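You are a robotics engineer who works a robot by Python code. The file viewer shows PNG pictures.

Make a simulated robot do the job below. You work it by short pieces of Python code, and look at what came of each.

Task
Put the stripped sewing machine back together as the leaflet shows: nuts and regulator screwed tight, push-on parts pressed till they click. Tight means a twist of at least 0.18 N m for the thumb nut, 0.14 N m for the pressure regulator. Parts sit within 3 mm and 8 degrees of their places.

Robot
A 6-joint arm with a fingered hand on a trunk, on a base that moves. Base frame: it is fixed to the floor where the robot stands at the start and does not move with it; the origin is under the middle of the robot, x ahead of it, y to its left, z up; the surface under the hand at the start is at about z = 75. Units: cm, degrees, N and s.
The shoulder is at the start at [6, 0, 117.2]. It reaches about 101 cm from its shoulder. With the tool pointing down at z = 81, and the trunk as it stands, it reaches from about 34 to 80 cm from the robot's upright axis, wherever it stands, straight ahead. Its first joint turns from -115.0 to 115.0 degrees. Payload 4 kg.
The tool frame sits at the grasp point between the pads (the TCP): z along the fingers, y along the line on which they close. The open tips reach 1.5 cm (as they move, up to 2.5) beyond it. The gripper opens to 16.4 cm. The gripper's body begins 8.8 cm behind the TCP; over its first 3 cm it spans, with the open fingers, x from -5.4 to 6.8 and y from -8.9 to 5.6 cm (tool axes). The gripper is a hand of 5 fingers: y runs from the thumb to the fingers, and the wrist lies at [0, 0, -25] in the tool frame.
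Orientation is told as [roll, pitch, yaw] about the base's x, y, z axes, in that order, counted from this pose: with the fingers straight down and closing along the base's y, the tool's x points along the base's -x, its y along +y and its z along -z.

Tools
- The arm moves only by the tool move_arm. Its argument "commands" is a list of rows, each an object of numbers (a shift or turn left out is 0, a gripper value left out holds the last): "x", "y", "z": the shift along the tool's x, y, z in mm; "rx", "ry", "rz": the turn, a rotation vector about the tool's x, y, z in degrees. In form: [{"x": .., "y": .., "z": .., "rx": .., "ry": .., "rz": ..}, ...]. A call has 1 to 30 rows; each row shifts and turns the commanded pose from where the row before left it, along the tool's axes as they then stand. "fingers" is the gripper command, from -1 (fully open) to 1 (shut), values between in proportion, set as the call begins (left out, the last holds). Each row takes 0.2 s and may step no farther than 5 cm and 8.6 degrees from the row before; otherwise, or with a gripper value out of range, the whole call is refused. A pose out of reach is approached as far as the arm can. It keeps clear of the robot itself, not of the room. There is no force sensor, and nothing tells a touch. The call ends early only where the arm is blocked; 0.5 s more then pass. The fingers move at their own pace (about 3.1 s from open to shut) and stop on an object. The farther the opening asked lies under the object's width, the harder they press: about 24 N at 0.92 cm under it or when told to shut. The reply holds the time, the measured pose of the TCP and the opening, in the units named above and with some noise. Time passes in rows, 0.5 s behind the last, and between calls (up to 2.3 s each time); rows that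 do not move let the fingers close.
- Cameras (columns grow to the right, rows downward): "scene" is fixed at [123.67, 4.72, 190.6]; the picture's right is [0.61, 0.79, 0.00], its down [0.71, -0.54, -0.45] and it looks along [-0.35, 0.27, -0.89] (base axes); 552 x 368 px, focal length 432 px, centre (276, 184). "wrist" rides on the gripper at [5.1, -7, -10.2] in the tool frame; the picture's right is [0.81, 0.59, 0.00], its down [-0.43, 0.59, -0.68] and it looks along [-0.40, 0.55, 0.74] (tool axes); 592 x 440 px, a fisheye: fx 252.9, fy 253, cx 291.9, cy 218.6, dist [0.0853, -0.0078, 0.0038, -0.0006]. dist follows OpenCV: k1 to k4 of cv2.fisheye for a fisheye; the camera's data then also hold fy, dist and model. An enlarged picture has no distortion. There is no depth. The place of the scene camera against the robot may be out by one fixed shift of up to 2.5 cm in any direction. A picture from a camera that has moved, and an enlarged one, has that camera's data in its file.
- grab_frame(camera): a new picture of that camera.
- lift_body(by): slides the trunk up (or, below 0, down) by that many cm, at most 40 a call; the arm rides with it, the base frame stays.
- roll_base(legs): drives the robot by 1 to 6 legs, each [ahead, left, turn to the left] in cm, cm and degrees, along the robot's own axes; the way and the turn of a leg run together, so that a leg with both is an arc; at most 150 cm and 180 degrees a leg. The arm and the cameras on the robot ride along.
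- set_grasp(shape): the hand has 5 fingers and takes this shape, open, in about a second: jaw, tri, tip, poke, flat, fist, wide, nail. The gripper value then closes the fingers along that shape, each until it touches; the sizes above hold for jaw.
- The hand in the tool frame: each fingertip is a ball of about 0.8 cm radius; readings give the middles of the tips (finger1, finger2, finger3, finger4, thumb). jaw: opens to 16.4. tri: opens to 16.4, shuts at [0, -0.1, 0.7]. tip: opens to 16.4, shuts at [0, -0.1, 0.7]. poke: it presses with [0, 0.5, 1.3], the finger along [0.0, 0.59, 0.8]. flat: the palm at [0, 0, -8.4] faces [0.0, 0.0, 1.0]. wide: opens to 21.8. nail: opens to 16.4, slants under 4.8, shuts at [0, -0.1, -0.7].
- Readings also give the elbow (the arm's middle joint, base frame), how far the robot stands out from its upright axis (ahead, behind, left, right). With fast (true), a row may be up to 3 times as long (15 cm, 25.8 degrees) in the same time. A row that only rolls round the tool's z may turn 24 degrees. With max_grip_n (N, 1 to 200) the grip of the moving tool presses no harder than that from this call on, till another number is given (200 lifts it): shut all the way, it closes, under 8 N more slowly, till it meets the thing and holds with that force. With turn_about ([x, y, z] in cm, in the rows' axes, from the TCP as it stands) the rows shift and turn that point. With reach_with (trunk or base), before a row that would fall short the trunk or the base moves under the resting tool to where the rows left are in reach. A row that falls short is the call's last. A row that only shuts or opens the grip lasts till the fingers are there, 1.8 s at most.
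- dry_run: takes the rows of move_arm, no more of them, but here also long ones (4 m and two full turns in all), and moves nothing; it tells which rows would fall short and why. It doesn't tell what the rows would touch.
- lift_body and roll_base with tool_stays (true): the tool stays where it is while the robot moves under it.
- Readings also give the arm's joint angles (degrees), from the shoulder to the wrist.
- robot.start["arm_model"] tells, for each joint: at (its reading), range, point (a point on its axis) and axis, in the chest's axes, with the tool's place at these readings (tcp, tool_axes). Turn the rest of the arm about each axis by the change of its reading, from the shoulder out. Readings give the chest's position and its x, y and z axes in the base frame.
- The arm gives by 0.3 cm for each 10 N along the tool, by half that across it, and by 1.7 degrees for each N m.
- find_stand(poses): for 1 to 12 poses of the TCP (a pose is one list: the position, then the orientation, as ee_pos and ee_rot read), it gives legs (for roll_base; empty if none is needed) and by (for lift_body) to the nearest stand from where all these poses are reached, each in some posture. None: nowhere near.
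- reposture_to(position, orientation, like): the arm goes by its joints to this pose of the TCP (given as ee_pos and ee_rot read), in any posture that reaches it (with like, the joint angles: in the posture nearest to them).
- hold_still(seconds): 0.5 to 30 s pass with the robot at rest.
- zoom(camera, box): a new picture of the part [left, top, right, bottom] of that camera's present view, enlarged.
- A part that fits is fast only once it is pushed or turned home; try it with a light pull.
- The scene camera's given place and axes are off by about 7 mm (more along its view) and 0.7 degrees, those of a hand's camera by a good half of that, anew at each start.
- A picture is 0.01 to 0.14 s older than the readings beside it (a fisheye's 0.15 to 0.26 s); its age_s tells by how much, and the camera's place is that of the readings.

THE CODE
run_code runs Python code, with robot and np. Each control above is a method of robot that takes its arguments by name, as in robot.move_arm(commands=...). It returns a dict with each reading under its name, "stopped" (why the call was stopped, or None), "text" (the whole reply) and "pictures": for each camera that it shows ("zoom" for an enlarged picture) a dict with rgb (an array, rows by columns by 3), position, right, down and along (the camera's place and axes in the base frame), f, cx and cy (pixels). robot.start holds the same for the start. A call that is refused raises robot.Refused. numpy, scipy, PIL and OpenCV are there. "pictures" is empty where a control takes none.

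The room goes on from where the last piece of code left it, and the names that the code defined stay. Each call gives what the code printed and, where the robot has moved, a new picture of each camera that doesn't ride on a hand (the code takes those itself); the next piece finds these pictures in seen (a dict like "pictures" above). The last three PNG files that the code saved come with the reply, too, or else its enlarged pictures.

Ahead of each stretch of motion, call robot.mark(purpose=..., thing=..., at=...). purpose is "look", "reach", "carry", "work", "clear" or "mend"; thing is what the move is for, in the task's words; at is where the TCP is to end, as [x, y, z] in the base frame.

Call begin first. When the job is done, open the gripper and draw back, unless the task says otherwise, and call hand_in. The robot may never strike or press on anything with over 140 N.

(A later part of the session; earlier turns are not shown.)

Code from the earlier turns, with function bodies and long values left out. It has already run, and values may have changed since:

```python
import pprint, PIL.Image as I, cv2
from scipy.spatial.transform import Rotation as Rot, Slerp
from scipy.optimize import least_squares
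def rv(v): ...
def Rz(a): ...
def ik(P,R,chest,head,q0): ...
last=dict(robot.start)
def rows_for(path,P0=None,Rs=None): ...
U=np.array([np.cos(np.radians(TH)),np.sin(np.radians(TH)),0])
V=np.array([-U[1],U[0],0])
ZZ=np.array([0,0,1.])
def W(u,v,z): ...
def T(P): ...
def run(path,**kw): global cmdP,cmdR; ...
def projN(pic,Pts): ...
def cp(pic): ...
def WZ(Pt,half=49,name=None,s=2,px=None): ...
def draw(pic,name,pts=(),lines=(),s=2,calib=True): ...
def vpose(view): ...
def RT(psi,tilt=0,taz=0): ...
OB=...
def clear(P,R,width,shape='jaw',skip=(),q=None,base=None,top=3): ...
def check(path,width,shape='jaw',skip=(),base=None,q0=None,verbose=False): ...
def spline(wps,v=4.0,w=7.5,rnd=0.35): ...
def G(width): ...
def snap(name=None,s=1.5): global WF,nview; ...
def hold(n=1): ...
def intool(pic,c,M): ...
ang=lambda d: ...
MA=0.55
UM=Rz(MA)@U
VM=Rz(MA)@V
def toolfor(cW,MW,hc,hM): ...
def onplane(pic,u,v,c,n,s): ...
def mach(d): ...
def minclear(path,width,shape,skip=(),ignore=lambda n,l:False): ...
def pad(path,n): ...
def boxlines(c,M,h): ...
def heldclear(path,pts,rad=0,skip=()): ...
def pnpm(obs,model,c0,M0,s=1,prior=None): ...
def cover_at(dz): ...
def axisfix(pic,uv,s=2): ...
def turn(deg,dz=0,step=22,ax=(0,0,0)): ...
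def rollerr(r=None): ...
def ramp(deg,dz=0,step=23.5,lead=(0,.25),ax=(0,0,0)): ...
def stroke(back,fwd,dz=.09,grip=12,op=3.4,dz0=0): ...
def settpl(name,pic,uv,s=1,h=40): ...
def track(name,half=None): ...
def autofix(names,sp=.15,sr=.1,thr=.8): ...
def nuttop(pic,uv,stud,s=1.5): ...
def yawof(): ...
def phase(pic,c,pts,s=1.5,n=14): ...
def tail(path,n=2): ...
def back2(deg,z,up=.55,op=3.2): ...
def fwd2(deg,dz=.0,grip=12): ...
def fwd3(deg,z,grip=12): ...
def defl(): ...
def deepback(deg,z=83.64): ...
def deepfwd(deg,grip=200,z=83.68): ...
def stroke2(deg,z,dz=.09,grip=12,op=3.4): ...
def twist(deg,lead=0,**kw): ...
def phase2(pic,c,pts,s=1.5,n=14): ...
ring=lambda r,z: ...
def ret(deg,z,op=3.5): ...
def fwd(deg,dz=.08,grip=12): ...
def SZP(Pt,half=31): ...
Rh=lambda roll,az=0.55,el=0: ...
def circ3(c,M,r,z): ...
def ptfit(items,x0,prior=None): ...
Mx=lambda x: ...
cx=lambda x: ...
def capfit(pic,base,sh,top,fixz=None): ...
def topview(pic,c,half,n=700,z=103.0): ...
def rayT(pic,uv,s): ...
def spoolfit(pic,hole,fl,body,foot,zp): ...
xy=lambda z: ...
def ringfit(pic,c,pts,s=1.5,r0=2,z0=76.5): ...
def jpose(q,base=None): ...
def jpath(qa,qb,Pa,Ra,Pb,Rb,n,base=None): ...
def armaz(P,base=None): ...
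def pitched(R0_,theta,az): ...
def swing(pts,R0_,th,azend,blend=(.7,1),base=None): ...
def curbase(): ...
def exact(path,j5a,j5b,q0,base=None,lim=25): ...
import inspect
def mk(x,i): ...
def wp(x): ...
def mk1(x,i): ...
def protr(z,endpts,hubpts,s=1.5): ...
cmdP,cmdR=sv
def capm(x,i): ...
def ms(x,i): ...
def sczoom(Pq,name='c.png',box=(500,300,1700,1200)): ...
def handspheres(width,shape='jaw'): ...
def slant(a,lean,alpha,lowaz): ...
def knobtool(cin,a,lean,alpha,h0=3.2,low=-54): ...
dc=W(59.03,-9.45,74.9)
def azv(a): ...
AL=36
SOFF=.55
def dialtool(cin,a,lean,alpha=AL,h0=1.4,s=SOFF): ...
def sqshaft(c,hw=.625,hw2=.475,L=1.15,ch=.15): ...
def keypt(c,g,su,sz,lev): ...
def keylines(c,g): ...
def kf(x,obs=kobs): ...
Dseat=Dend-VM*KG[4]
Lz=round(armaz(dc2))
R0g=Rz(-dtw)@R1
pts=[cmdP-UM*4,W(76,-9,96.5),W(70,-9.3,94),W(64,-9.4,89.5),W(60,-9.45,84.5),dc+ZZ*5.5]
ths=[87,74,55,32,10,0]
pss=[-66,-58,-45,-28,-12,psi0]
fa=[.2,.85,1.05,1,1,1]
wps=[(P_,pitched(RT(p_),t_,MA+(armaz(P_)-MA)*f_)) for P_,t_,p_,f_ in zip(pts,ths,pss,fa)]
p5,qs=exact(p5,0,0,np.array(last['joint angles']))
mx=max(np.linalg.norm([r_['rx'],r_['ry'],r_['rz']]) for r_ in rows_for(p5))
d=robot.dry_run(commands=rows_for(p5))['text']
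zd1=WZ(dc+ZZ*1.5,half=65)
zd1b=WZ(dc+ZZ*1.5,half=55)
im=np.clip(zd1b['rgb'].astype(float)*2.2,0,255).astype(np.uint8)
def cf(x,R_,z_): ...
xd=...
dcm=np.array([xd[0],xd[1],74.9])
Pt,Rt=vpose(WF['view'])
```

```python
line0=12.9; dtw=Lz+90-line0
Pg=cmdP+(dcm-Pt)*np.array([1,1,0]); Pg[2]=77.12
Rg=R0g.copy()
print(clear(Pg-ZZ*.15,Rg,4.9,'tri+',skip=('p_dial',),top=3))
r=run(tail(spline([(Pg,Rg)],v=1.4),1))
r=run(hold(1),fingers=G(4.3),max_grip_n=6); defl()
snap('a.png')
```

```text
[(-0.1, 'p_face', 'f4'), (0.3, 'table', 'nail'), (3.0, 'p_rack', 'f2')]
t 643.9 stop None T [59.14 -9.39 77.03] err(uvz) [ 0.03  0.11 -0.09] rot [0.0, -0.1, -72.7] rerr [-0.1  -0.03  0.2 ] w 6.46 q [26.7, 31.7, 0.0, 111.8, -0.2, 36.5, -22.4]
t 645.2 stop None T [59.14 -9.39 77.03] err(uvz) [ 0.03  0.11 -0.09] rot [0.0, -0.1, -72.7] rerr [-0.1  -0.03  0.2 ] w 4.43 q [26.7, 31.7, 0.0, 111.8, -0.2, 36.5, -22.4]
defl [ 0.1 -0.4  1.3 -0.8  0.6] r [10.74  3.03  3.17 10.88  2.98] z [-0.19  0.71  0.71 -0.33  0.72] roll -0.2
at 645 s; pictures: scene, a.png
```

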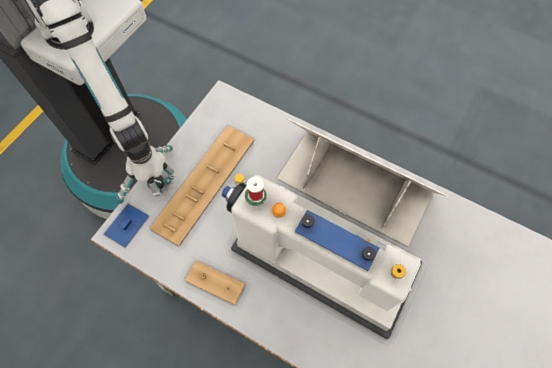

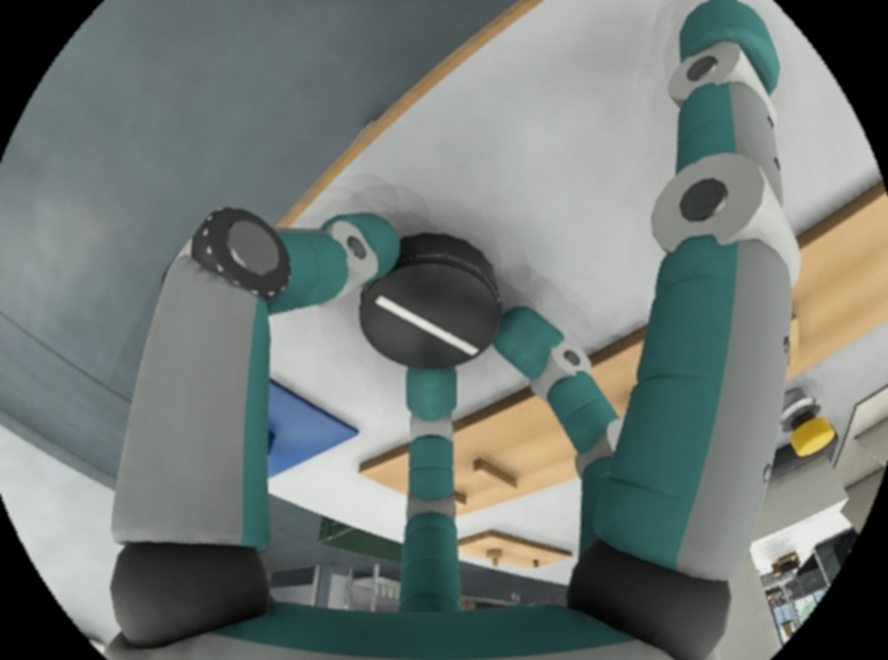

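```python
Ps=cmdP+W(-1.15,.1,0); 
robot.mark(purpose='carry',thing='dial',at=[float(x) for x in Ps])
fr=np.array([.04,.19,.35,.51,.67,.83,.96,1.]); hz=[.25,.4,.45,.45,.4,.3,.1,0]
P0c=cmdP.copy()
pth=[(P0c+(Ps-P0c)*f+ZZ*h,Rz(dtw*f)@Rg) for f,h in zip(fr,hz)]
r=run(pad(pth,1)); defl()
snap('a.png')
zd2=WZ(cmdP-ZZ*.5,half=60); 
def bright(z,name,g=2.0,s=2):
    im=np.clip(z['rgb'].astype(float)*g,0,255).astype(np.uint8); I.fromarray(im).resize((int(im.shape[1]*s),int(im.shape[0]*s)),I.LANCZOS).save(name)
bright(zd2,'b.png',1.5,1.5)
```

```text
t 647.2 stop None T [58.01 -9.29 76.95] err(uvz) [ 0.05  0.12 -0.17] rot [0.0, -0.1, -22.8] rerr [-0.04 -0.09 -0.  ] w 4.63 q [27.2, 30.5, 0.0, 114.1, -0.1, 35.3, -72.9]
defl [-0.1 -1.   1.3  0.3  0.4] r [10.44  3.06  3.17  9.6   3.05] z [0.11 0.62 0.71 0.52 0.66] roll 0.0
at 647 s; pictures: scene, a.png, b.png
```

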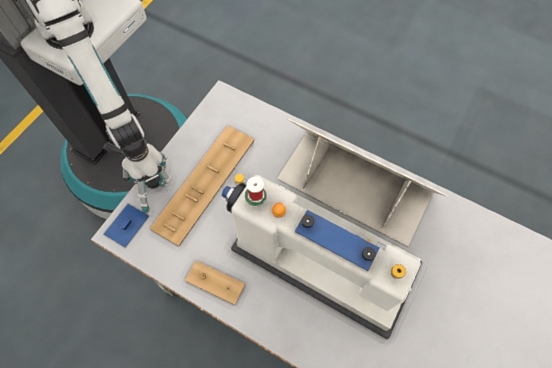

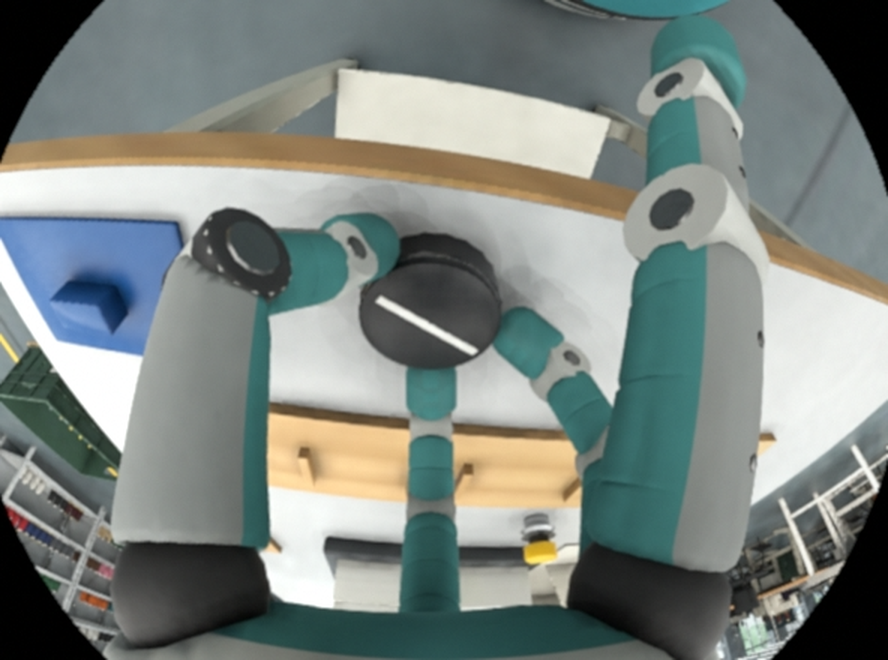

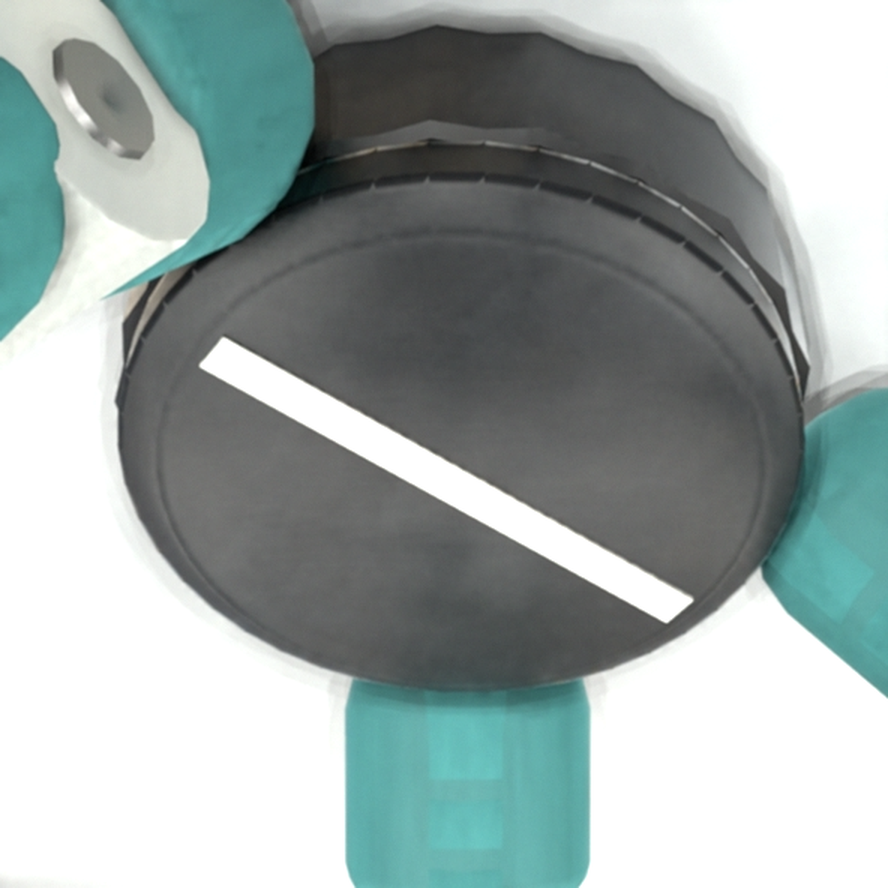

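```python
def dialfit(z,s,c0,M0,corners=(),rim=(),base=(),knurl=(),ring=(),tsd=30,psd=5):
    """M0 columns: line direction, across, outward axis; c0 centre of the inner face"""
    def pose(x): return c0+M0@x[:3], M0@rv(x[3:])
    def lc(x):
        c,R=pose(x); return np.array([c+R@np.array([a*2.018,b*.156,1.99]) for a,b in((1,1),(1,-1),(-1,1),(-1,-1))])
    def f(x):
        c,R=pose(x); r=[]; p=cp(z)
        if len(corners):
            q=np.c_[projN(p,lc(x))]*s
            for uv in corners: e=q-np.array(uv); r+=list(e[(e**2).sum(1).argmin()])
        for uvs,(R_,z_) in ((rim,(2.38,1.75)),(base,(2.5,0)),(knurl,(2.5,1.24)),(ring,(2.12,1.91))):
            if not len(uvs): continue
            q=np.c_[projN(p,circ3(c,R,R_,z_))]*s; a,b=q[:-1],q[1:]; d=b-a; L=(d**2).sum(1)+1e-12
            for uv in uvs:
                t=np.clip(((np.array(uv)-a)*d).sum(1)/L,0,1); e=np.array(uv)-(a+t[:,None]*d); k=(e**2).sum(1).argmin(); r.append((d[k,0]*e[k,1]-d[k,1]*e[k,0])/np.sqrt(L[k]))
        return np.r_[r,x[3:5]/tsd*2,x[:3]/psd*2]
    s_=least_squares(f,np.zeros(6),x_scale=[.1]*3+[1]*3); print('rms px',np.sqrt(np.mean(s_.fun**2)).round(2),'x',s_.x,'sd',2*np.sqrt(np.diag(np.linalg.pinv(s_.jac.T@s_.jac))).round(2))
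    return pose(s_.x)
def dial_lines(c,R): return [circ3(c,R,2.38,1.75),circ3(c,R,2.5,0),np.array([c+R@np.array([a*2.018,b*.156,1.99]) for a,b in((1,1),(1,-1),(-1,-1),(-1,1),(1,1))])]
M0=np.c_[azv(63),azv(153),ZZ]
dcs,Md=dialfit(zd2,1.5,W(58.05,-9.25,74.9),M0,[(222,337),(198,366),(694,600),(667,624)],[(428,182),(484,182),(538,188),(590,202),(640,222),(683,247),(723,273),(375,190),(118,430),(150,540),(260,640),(460,689),(640,655),(745,590)],[(436,26),(542,33),(638,65),(718,121),(330,47)])
Pt,Rt=vpose(WF['view']); print(T(dcs),ang(Md[:,0]),T(Md[:,2]),T(Pt),T(cmdP))
Lz2=ang(Md[:,0])-90
dcs0=dcs.copy(); dcs0[2]=74.9
Pp,Rp=dialtool(dcs0,-ZZ,azv(Lz2),h0=1.35)
off=cmdP-Pt; print(T(off),T(Pp))
OB['p_dial']=('cyl',dcs0+ZZ,np.eye(3),1,2.4)
OB['p_face']=('box',W(60.05,-24.2,75.1),np.c_[U,V,ZZ],np.array([3.9,5.45,.2]),0); OB['p_faceH']=('box',W(60.05,-24.2,76),np.c_[U,V,ZZ],np.array([1,1.5,1.]),0)
pth=[]
for f in (.1,.3,.5,.7,.9,1):
    P_,R_=dialtool(dcs0,-ZZ,azv(Lz2),alpha=AL*f,h0=1.35+.45*np.sin(np.pi*f*.9)*(f<1),s=.99+(SOFF-.99)*f); pth.append((P_,R_)); print(T(P_),clear(P_,R_,6.4,'tri',top=3),clear(P_,R_,6.4,'tri+',skip=('p_dial',),top=1))
print(robot.dry_run(commands=rows_for(pth))['text'][:200])
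check(pth,6.4,'tri',skip=('p_dial',))
```

```text
rms px 1.51 x [-0.01 -0.02  0.05  0.34  0.05 -0.68] sd [0.02 0.02 0.02 0.22 0.28 0.3 ]
[58.06 -9.27 74.95] 62.32195054844538 [ 0.01 -0.    1.  ] [57.97 -9.29 76.94] [57.96 -9.4  77.12]
[-0.01 -0.11  0.18] [57.95 -9.21 77.36]
[58.06 -9.27 77.09] [(0.3, 'table', 'nail'), (0.8, 'p_dial', 'tip2'), (2.5, 'p_face', 'tip4')] [(0.3, 'table', 'nail')]
[58.06 -9.27 77.41] [(0.5, 'table', 'nail'), (0.8, 'p_dial', 'tip5'), (3.7, 'p_rack', 'f3')] [(0.5, 'table', 'nail')]
[58.04 -9.26 77.62] [(0.6, 'table', 'nail'), (0.7, 'p_dial', 'tip5'), (4.1, 'p_rack', 'f3')] [(0.6, 'table', 'nail')]
[58.01 -9.24 77.67] [(0.6, 'table', 'nail'), (0.7, 'p_dial', 'tip5'), (4.4, 'p_rack', 'nail')] [(0.6, 'table', 'nail')]
[57.97 -9.22 77.58] [(0.5, 'table', 'nail'), (0.7, 'p_dial', 'tip5'), (4.6, 'p_rack', 'nail')] [(0.5, 'table', 'nail')]
[57.95 -9.21 77.36] [(0.2, 'table', 'nail'), (0.7, 'p_dial', 'tip2'), (4.6, 'p_rack', 'nail')] [(0.2, 'table', 'nail')]
every row is in reach
fingertips at the last pose, as now bent (base frame): [[48.9, 13.8, 71.1], [57.1, 15.8, 76.3], [59.9, 14.4, 78.3], [63.2, 6.6, 81.5], [56.6, 10.1, 76.3]]
ikerr 0.00 q end [ 27.  24.   0. 139.   2. -19. -73.] j6 [-19.  30.] maxstep 29.0 [(0.2, 'table', 'nail'), (2.5, 'p_face', 'tip4'), (3.2, 'p_faceH', 'tip4'), (3.2, 'p_rack', 'f3')]
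at 647 s; pictures: scene
```

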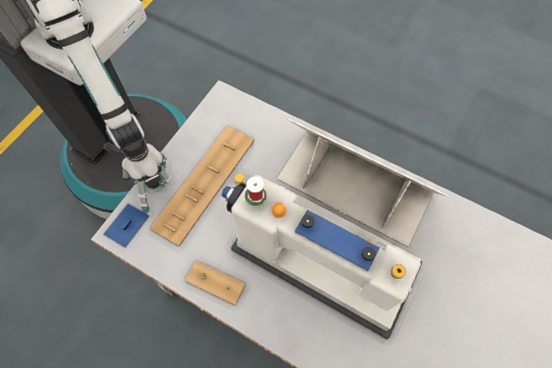

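```python
pth=[(cmdP.copy(),cmdR.copy())]*2
for f in (.1,.3,.5,.7,.9,.985,1):
    P_,R_=dialtool(dcs0,-ZZ,azv(Lz2),alpha=AL*f,h0=1.42+.4*np.sin(np.pi*f),s=.99+(SOFF-.99)*f); pth.append((P_+off*np.array([1,1,.8]),R_))
pe,qs=exact(pth,0,0,np.array(last['joint angles']),lim=12); print(np.round(qs))
robot.mark(purpose='reach',thing='dial',at=[float(x) for x in pe[-1][0]])
d=robot.dry_run(commands=rows_for(pe))['text']; assert d.startswith('every row')
r=run(pe,fingers=G(6.4)); defl()
snap('a.png')
zd3=WZ(dcs0+ZZ*1.2,half=75); bright(zd3,'b.png',1.3,1.5)
z_=sczoom(dcs0+ZZ,'c.png',(500,250,1700,1200))
```

```text
[[ 27.  31.   0. 114.  -0.  35. -73.]
 [ 27.  31.   0. 114.  -0.  35. -73.]
 [ 27.  29.   0. 117.  -0.  31. -71.]
 [ 27.  26.   0. 123.  -1.  21. -71.]
 [ 27.  23.   0. 128.   0.  10. -72.]
 [ 27.  22.   0. 133.   0.  -1. -72.]
 [ 27.  23.   0. 137.   2. -13. -74.]
 [ 27.  23.   0. 139.   2. -18. -73.]
 [ 27.  23.   0. 139.   2. -19. -73.]]
t 650.3 stop None T [57.88 -9.25 77.5 ] err(uvz) [-0.06  0.07 -0.07] rot [12.8, -34.0, -27.8] rerr [ 0.1  -0.07  0.24] w 6.42 q [27.2, 23.2, 0.0, 139.7, -0.2, -19.0, -71.6]
defl [ 0.3  0.7  1.2 -0.2  0.1] r [11.78  3.96  3.92 11.82  3.93] z [-1.11  0.68  0.72 -1.02  0.57] roll -0.13
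at 650 s; pictures: scene, a.png, b.png, c.png
```

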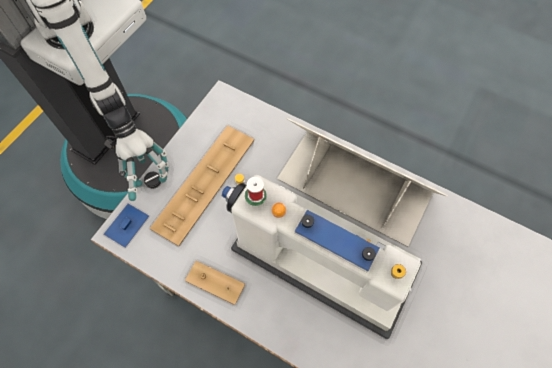

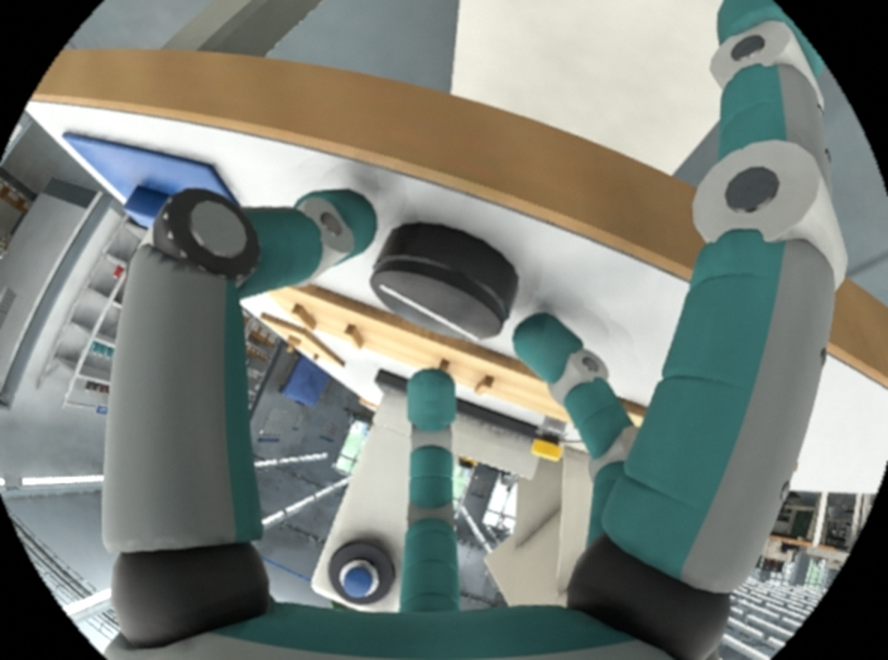

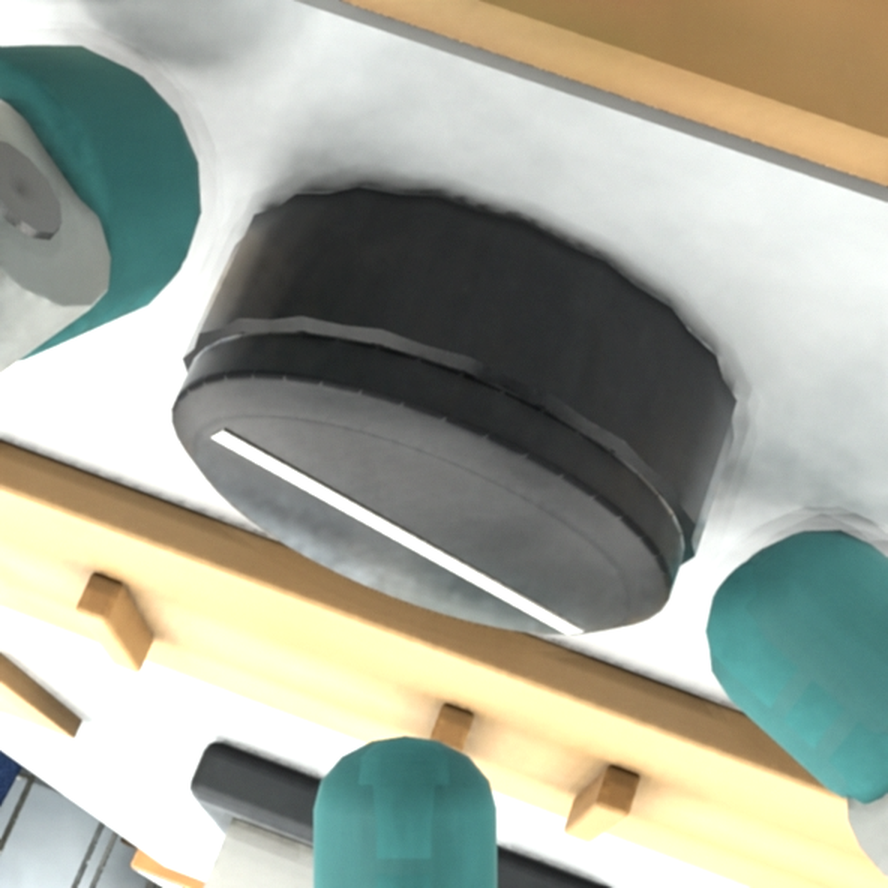

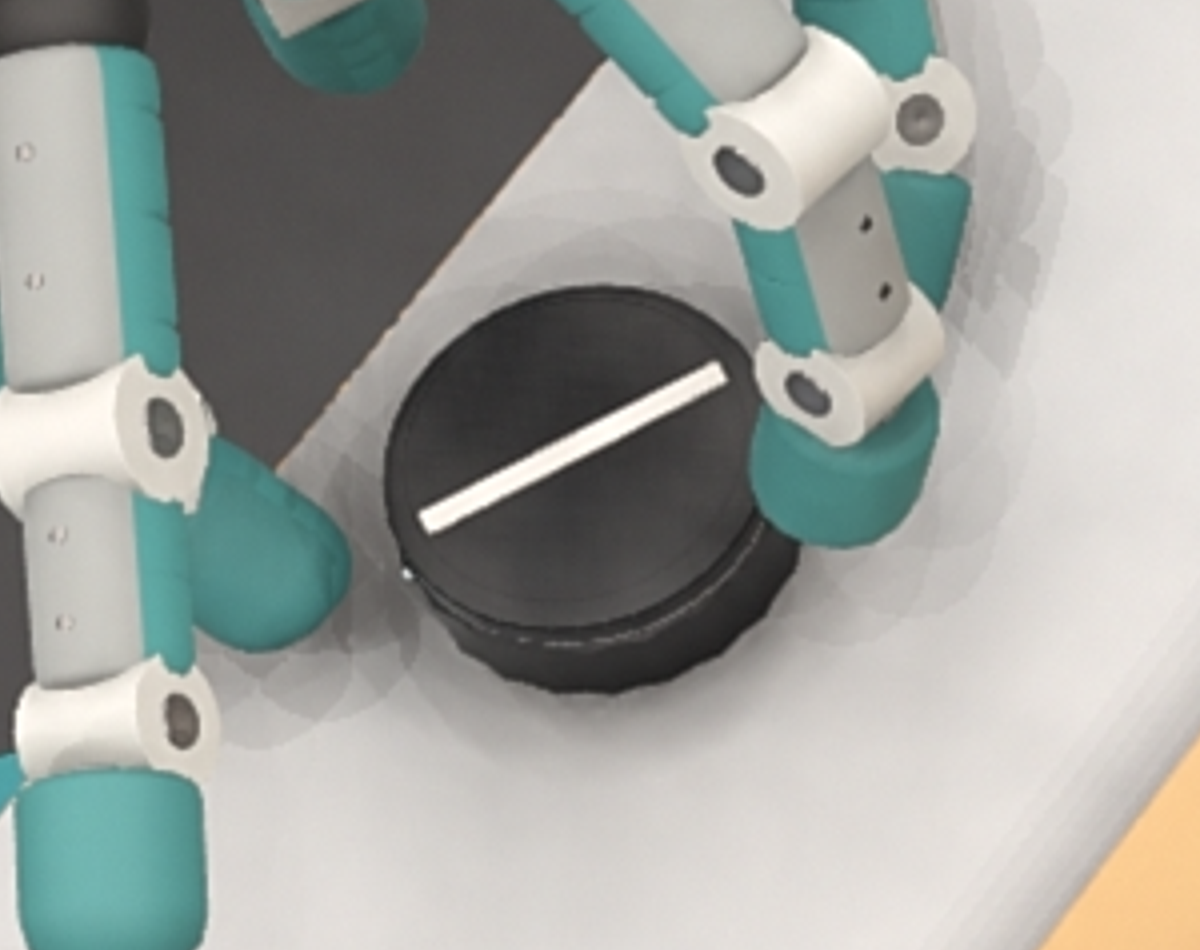

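```python
dc3,Md3=dialfit(zd3,1.5,dcs0,Md,[(224,430),(210,437),(584,631),(568,635)],[(225,378),(285,379),(355,392),(445,423),(530,460),(595,498),(650,555),(173,415),(668,595)],[(254,215),(297,195),(360,188),(440,196),(605,262),(670,307),(718,358),(735,402)],[(185,359),(201,334),(238,319),(305,317),(385,330),(475,360),(625,440),(693,522),(693,555)],tsd=1)
Pt,Rt=vpose(WF['view']); print(T(dc3),ang(Md3[:,0]),T(Md3[:,2]),T(Pt))
def tipsin(c,Mx,Pt,Rt,tips): return np.array([Mx.T@(Pt+Rt@np.array(t)-c) for t in tips])
print(tipsin(dc3,Md3,Pt,Rt,last['fingertips']))
tp=np.array(last['fingertips']); tp[[1,2,4],:2]*=3.1/3.93; print(tipsin(dc3,Md3,Pt,Rt,tp))
```

```text
rms px 1.06 x [ 0.02 -0.07  0.07 -0.34 -0.28 -0.03] sd [0.02 0.02 0.02 0.26 0.18 0.6 ]
[58.13 -9.29 74.97] 62.29428353500017 [-0. -0.  1.] [57.84 -9.19 77.44]
[[-0.05 10.47 -3.58]
 [ 3.74  0.88  1.22]
 [ 2.22 -2.71  3.78]
 [-6.89 -6.88  8.95]
 [-3.77  0.93  1.29]]
[[-0.05 10.47 -3.58]
 [ 2.95  0.67  1.37]
 [ 1.75 -2.16  3.38]
 [-6.89 -6.88  8.95]
 [-2.98  0.73  1.44]]
at 650 s; pictures: none, as the robot has not moved
```

```python
r=run(hold(1),fingers=G(4.2),max_grip_n=8); defl()
snap('a.png')
zd4=WZ(dcs0+ZZ*1.2,half=75); bright(zd4,'b.png',1.3,1.5)
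z_=sczoom(dcs0+ZZ,'c.png',(500,250,1700,1200))
Pt,Rt=vpose(WF['view']); print(tipsin(dc3,Md3,Pt,Rt,last['fingertips']))
```

```text
t 651.6 stop None T [57.91 -9.27 77.51] err(uvz) [-0.02  0.05 -0.06] rot [12.8, -34.0, -27.8] rerr [ 0.1  -0.07  0.24] w 4.61 q [27.2, 23.2, 0.0, 139.7, -0.2, -18.9, -71.6]
defl [ 0.2  3.4 -0.6 -0.  -1.2] r [11.06  3.26  2.37 10.44  2.95] z [-0.37  0.73  0.38 -0.07  0.6 ] roll -0.13
[[-0.06  9.42 -3.74]
 [ 3.12  0.52  1.4 ]
 [ 1.39 -1.49  3.29]
 [-6.12 -6.56  7.52]
 [-2.86  0.58  1.49]]
at 652 s; pictures: scene, a.png, b.png, c.png
```

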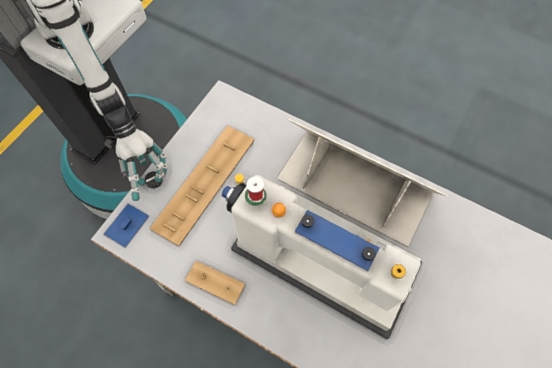

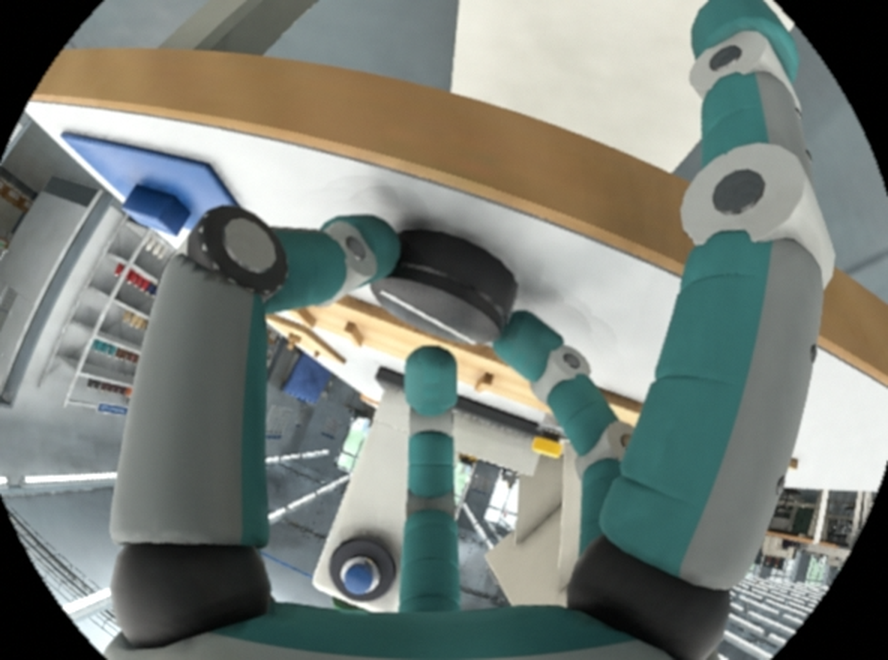

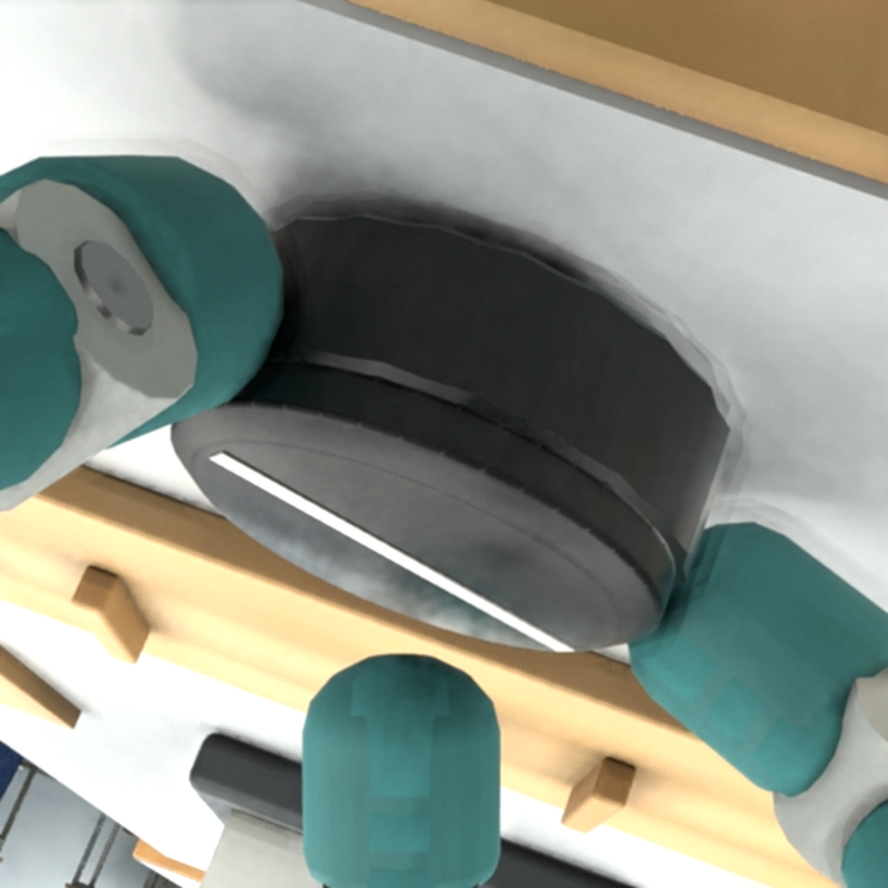

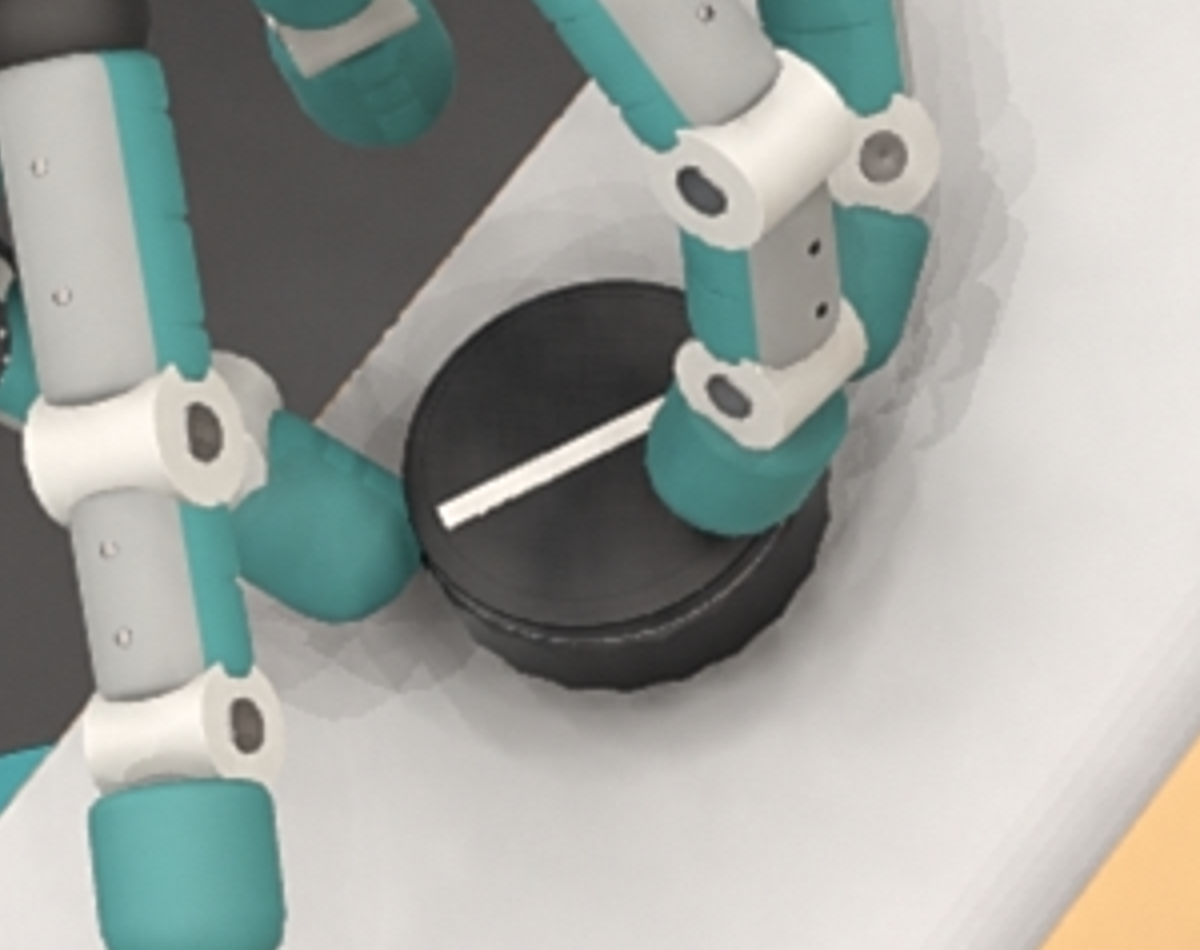

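```python
robot.mark(purpose='carry',thing='dial',at=[float(x) for x in dialtool(Dseat,-VM,UM)[0]])
P0c=cmdP.copy(); Rpk=cmdR.copy()
r=run([(P0c+ZZ*h,Rpk) for h in (.3,.9,1.5,1.9,2,2)]); defl()
snap('a.png')
zd5=WZ(dcs0+ZZ*3.2,half=75); bright(zd5,'b.png',1.3,1.5)
z_=sczoom(dcs0+ZZ*2,'c.png',(500,250,1700,1200))
```

```text
t 653.3 stop None T [57.96 -9.19 79.42] err(uvz) [ 0.02  0.13 -0.15] rot [12.8, -34.0, -27.8] rerr [ 0.1  -0.07  0.24] w 4.44 q [27.3, 19.5, 0.0, 140.1, -0.5, -15.7, -71.5]
defl [-0.2  0.3  1.1 -0.4 -0.6] r [ 9.46  3.17  2.21 10.16  3.  ] z [0.51 0.69 0.44 0.12 0.65] roll -0.13
at 653 s; pictures: scene, a.png, b.png, c.png
```

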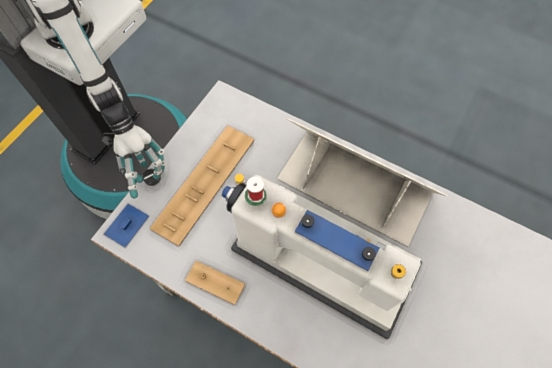

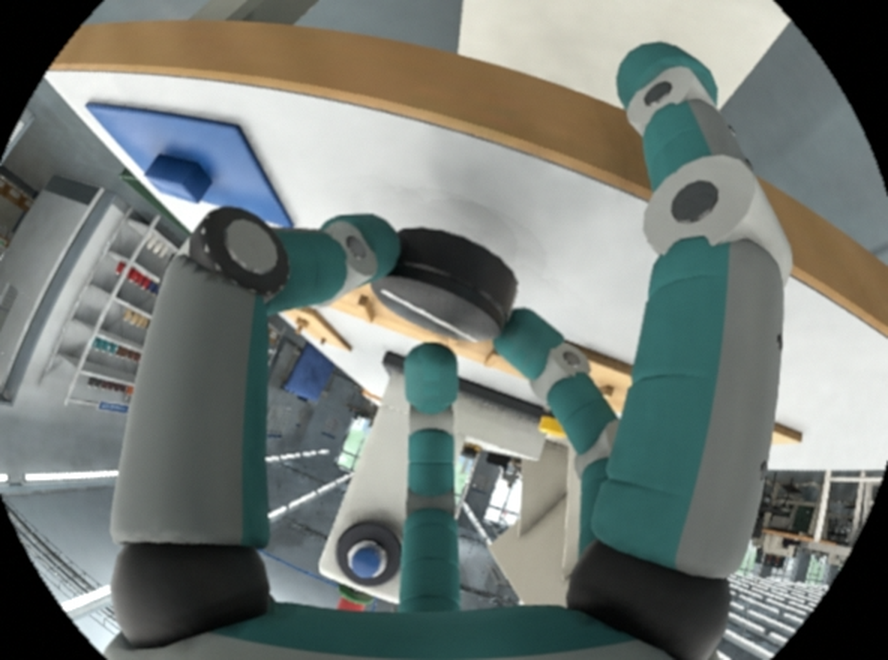

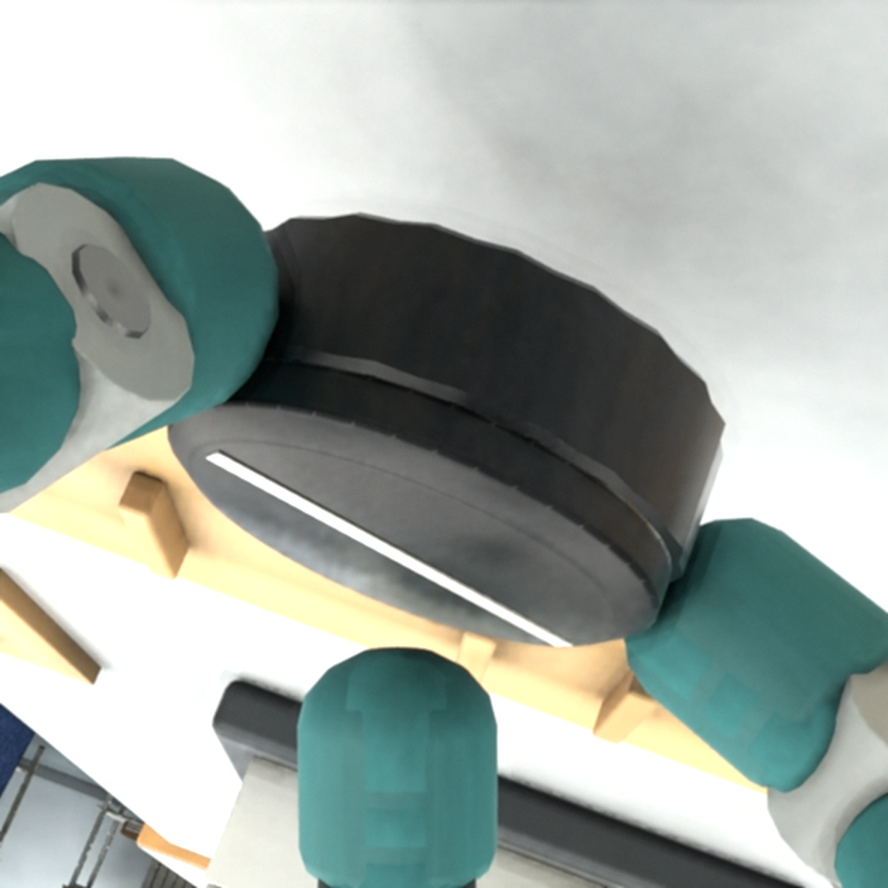

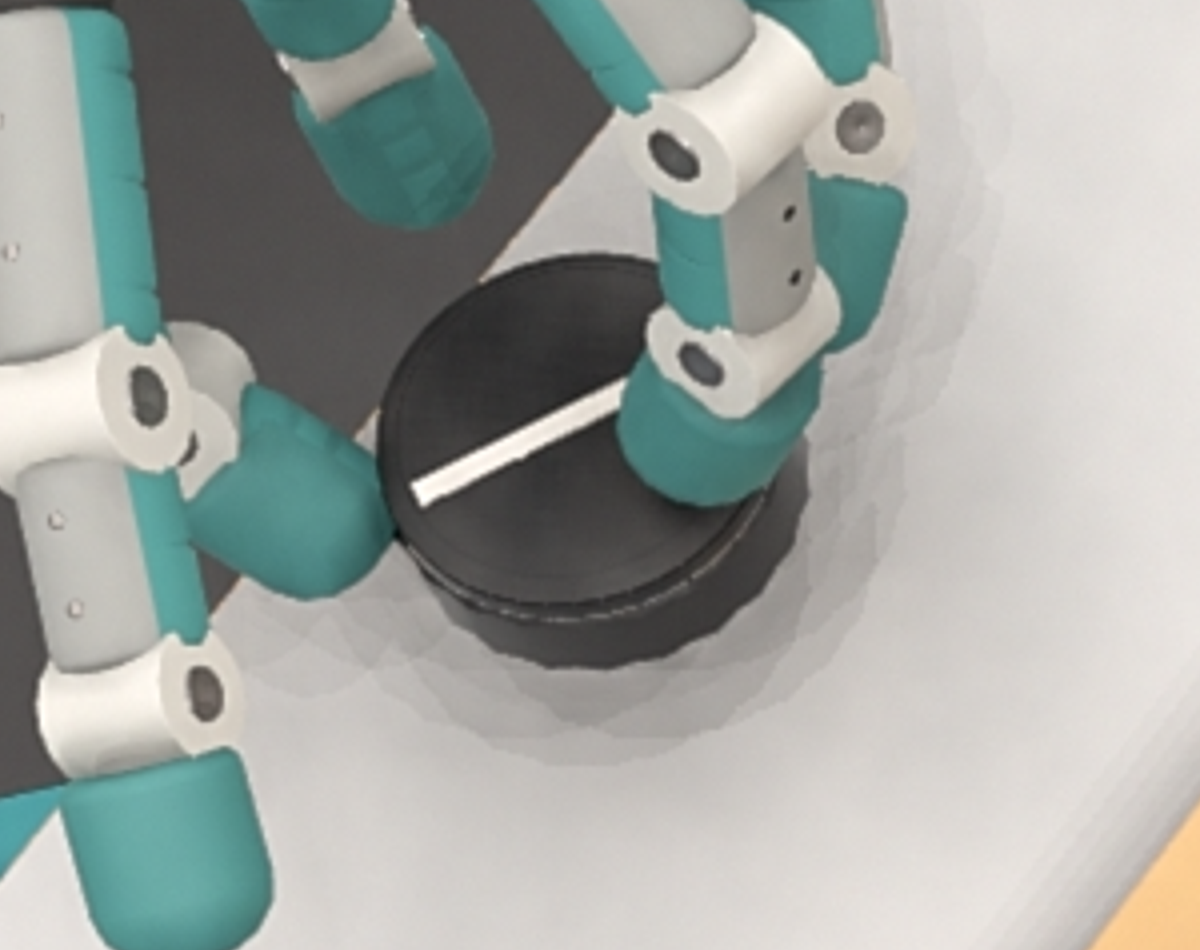

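```python
dc5,Md5=dialfit(zd5,1.5,dcs0+ZZ*2,Md,[(218,452),(205,458),(572,642),(556,646)],[(240,404),(312,413),(385,435),(470,468),(555,510),(615,553),(168,432),(658,610),(290,555),(400,607)],[(290,218),(357,213),(433,224),(517,250),(594,286),(659,330),(705,382),(724,425)],[(300,347),(378,360),(465,392),(545,430),(616,474),(683,549)],tsd=10)
Pt,Rt=vpose(WF['view']); print(T(dc5),ang(Md5[:,0]),np.degrees(T(Md5[:,2])),T(Pt))
hcD,hMD=intool(zd5,dc5,Md5); print(hcD,np.degrees(np.arccos(-hMD[2,2])))
print(tipsin(dc5,Md5,Pt,Rt,last['fingertips']))
# seat frame: line direction (toward the second finger) down, outward axis +v
MS=np.c_[-ZZ,np.cross(VM,-ZZ),VM]
PS,RS=toolfor(Dseat,MS,hcD,hMD); print(T(PS),T(RS[:,2]))
b=curbase()
for d,du in ((0,0),(1.5,0),(3,-1.5),(6,-5)):
    P_=PS+VM*d+UM*du; q,e=ik(P_,RS,b[0],b[1],np.array([0,50,0,50,-110,70,-30.])); print(d,np.round(q),round(e,2),clear(P_,RS,4.6,'tri+',skip=('dshaft','p_dial'),q=q,base=b,top=4))
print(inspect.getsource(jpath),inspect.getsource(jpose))
```

```text
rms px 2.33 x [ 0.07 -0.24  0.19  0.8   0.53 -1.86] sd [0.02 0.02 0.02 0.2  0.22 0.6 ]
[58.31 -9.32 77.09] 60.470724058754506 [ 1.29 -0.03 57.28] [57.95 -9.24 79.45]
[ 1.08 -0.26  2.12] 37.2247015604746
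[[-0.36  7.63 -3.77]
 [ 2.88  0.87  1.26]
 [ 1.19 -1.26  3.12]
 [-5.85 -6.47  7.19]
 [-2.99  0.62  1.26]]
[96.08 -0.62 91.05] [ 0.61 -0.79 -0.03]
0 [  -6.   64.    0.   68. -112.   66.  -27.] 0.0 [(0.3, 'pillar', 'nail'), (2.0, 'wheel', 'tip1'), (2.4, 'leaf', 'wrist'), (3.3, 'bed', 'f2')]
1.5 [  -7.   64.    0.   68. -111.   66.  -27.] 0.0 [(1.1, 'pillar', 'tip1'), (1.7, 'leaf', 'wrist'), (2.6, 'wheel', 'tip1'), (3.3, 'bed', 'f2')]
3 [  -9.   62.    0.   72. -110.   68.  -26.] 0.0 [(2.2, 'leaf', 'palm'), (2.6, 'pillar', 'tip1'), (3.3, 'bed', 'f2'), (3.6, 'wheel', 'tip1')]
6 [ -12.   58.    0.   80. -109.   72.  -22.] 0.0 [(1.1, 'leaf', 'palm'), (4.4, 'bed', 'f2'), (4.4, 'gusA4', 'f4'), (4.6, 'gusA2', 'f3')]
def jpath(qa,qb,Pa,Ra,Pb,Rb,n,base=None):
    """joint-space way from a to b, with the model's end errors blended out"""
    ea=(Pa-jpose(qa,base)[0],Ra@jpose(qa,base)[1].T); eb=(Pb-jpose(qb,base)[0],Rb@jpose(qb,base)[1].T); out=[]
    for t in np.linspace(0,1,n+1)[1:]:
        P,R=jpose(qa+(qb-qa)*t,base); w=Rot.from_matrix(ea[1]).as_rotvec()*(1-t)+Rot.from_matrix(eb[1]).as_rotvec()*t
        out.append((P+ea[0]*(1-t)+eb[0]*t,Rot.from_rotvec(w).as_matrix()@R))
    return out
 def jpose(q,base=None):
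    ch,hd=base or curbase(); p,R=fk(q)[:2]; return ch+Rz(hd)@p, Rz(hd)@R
at 653 s; pictures: none, as the robot has not moved
```

```python
Md5c=Rz(1.7)@Md5; hcD,hMD=intool(zd5,dc5,Md5c)
PS,RS=toolfor(Dseat,MS,hcD,hMD); print(T(PS),T(RS[:,2]))
OB.pop('p_dial',None)
PL=PS+VM*5.6-UM*6
qL,e=ik(PL,RS,b[0],b[1],np.array([0,50,0,50,-110,70,-30.]))
qA=np.array(last['joint angles'])
PB1=W(60,-10,87); qB1,_=ik(PB1,cmdR,b[0],b[1],np.array([27,10,0,135,0,-5,-72.]))
print(np.round(qA),np.round(qB1),np.round(qL))
from scipy.interpolate import CubicSpline,PchipInterpolator
def jvia(qs_,Pa,Ra,Pb,Rb,v=3.5,w=7,base=None):
    qs_=np.array(qs_,float); ts=[0]
    for a_,b_ in zip(qs_,qs_[1:]):
        A,B=jpose(a_,base),jpose(b_,base); ts.append(ts[-1]+max(np.linalg.norm(A[0]-B[0])/v,np.degrees(Rot.from_matrix(A[1].T@B[1]).magnitude())/w))
    ts=np.array(ts)/ts[-1]; f=PchipInterpolator(ts,qs_)
    ea=(Pa-jpose(qs_[0],base)[0],Rot.from_matrix(Ra@jpose(qs_[0],base)[1].T).as_rotvec()); eb=(Pb-jpose(qs_[-1],base)[0],Rot.from_matrix(Rb@jpose(qs_[-1],base)[1].T).as_rotvec())
    def pose(t):
        P,R=jpose(f(t),base); return P+ea[0]*(1-t)+eb[0]*t,Rot.from_rotvec(ea[1]*(1-t)+eb[1]*t).as_matrix()@R
    tt=np.linspace(0,1,200); ps=[pose(t) for t in tt]
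    s=np.r_[0,np.cumsum([max(np.linalg.norm(B[0]-A[0])/v,np.degrees(Rot.from_matrix(A[1].T@B[1]).magnitude())/w,1e-9) for A,B in zip(ps,ps[1:])])]
    N=int(np.ceil(s[-1]+1)); sp=np.ones(N); sp[0]=sp[-1]=.5
    tn=np.interp(np.cumsum(sp)/sp.sum()*s[-1],s,tt)
    return [pose(t) for t in tn],f(tn)
qB1[4]=0; qB1[6]=-72
qB2=np.array([17,16,0,122,-8,14,-70.]); qB3=np.array([0,38,0,98,-65,48,-45.])
p6,qs=jvia([qA,qB1,qB2,qB3,qL],cmdP,cmdR,PL,RS)
for (P_,R_),q in zip(p6,qs): print(T(P_),np.round(q),clear(P_,R_,4.6,'tri+',q=q,base=b,top=2))
print(heldclear(p6[1:],[hcD+hMD[:,2]],2.7))
print(robot.dry_run(commands=rows_for(p6))['text'][:80])
```

```text
[96.08 -0.62 91.04] [ 0.61 -0.79 -0.01]
[ 27.  20.   0. 140.  -0. -16. -72.] [ 26.   9.   0. 137.  21.  -2. -92.] [ -12.   58.    0.   83. -110.   73.  -19.]
[58.33 -9.53 81.26] [ 27.  17.   0. 140.  -0. -14. -72.] [(1.3, 'table', 'tip1'), (7.2, 'p_rack', 'nail')]
[59.32 -9.85 84.59] [ 27.  12.   0. 139.  -0.  -9. -72.] [(2.9, 'table', 'tip1'), (8.8, 'p_rack', 'nail')]
[60.7  -9.36 87.06] [ 26.  10.   0. 135.  -0.   0. -72.] [(5.5, 'table', 'tip1'), (10.2, 'p_rack', 'nail')]
[63.65 -7.56 87.57] [ 22.  12.   0. 130.  -3.   6. -71.] [(6.4, 'table', 'tip1'), (9.9, 'p_rack', 'nail')]
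[66.5  -5.58 87.86] [ 19.  14.   0. 125.  -6.  11. -71.] [(7.0, 'table', 'tip1'), (9.7, 'p_rack', 'tip1')]
[68.48 -3.66 87.5 ] [ 16.  17.   0. 120. -10.  16. -69.] [(7.2, 'table', 'tip1'), (8.7, 'p_rack', 'tip1')]
[69.55 -2.55 86.8 ] [ 13.  20.   0. 116. -16.  22. -67.] [(7.2, 'table', 'tip1'), (8.3, 'p_rack', 'tip1')]
[70.33 -2.14 86.11] [ 11.  23.   0. 113. -23.  26. -64.] [(7.1, 'table', 'tip1'), (7.7, 'p_rack', 'nail')]
[71.06 -2.25 85.55] [  8.  26.   0. 110. -30.  30. -61.] [(7.0, 'p_rack', 'nail'), (7.3, 'table', 'tip1')]
[71.91 -2.71 85.2 ] [  7.  28.   0. 107. -38.  34. -58.] [(6.5, 'p_rack', 'nail'), (7.2, 'p_ten', 'f3')]
[72.98 -3.32 85.11] [  5.  31.   0. 104. -46.  38. -54.] [(6.2, 'p_rack', 'nail'), (6.4, 'p_ten', 'f3')]
[74.31 -3.89 85.27] [  3.  34.   0. 102. -53.  42. -51.] [(5.8, 'p_ten', 'f3'), (6.3, 'p_rack', 'nail')]
[75.92 -4.25 85.67] [  1.  36.   0.  99. -61.  46. -47.] [(5.4, 'pillar', 'tip4'), (5.5, 'wheel', 'f4')]
[77.76 -4.26 86.26] [ -1.  39.   0.  97. -68.  50. -43.] [(3.5, 'pillar', 'tip4'), (4.2, 'wheel', 'f4')]
[79.75 -3.9  87.02] [ -3.  42.   0.  94. -75.  54. -40.] [(1.5, 'pillar', 'tip4'), (3.5, 'wheel', 'f4')]
[81.83 -3.17 87.87] [ -4.  45.   0.  92. -82.  57. -36.] [(0.2, 'pillar', 'tip4'), (3.7, 'wheel', 'tip4')]
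[83.89 -2.03 88.74] [ -6.  48.   0.  90. -88.  61. -32.] [(1.6, 'pillar', 'tip4'), (3.7, 'dshaft', 'tip4')]
[85.86 -0.49 89.57] [ -8.  51.   0.  88. -95.  65. -28.] [(3.9, 'pillar', 'nail'), (4.4, 'wheel', 'f5')]
[87.69  1.43 90.28] [  -9.   54.    0.   86. -101.   68.  -25.] [(3.8, 'pillar', 'nail'), (4.8, 'leaf', 'palm')]
[89.31  3.68 90.84] [ -11.   56.    0.   84. -107.   71.  -21.] [(3.0, 'leaf', 'palm'), (5.0, 'bed', 'f2')]
[90.02  4.93 91.04] [ -12.   58.    0.   83. -110.   73.  -19.] [(2.1, 'leaf', 'palm'), (4.7, 'bed', 'f2')]
(1.9, 'pillar')
every row is in reach
fingertips at the last pose, as now bent (base frame): [[7
at 653 s; pictures: scene
```

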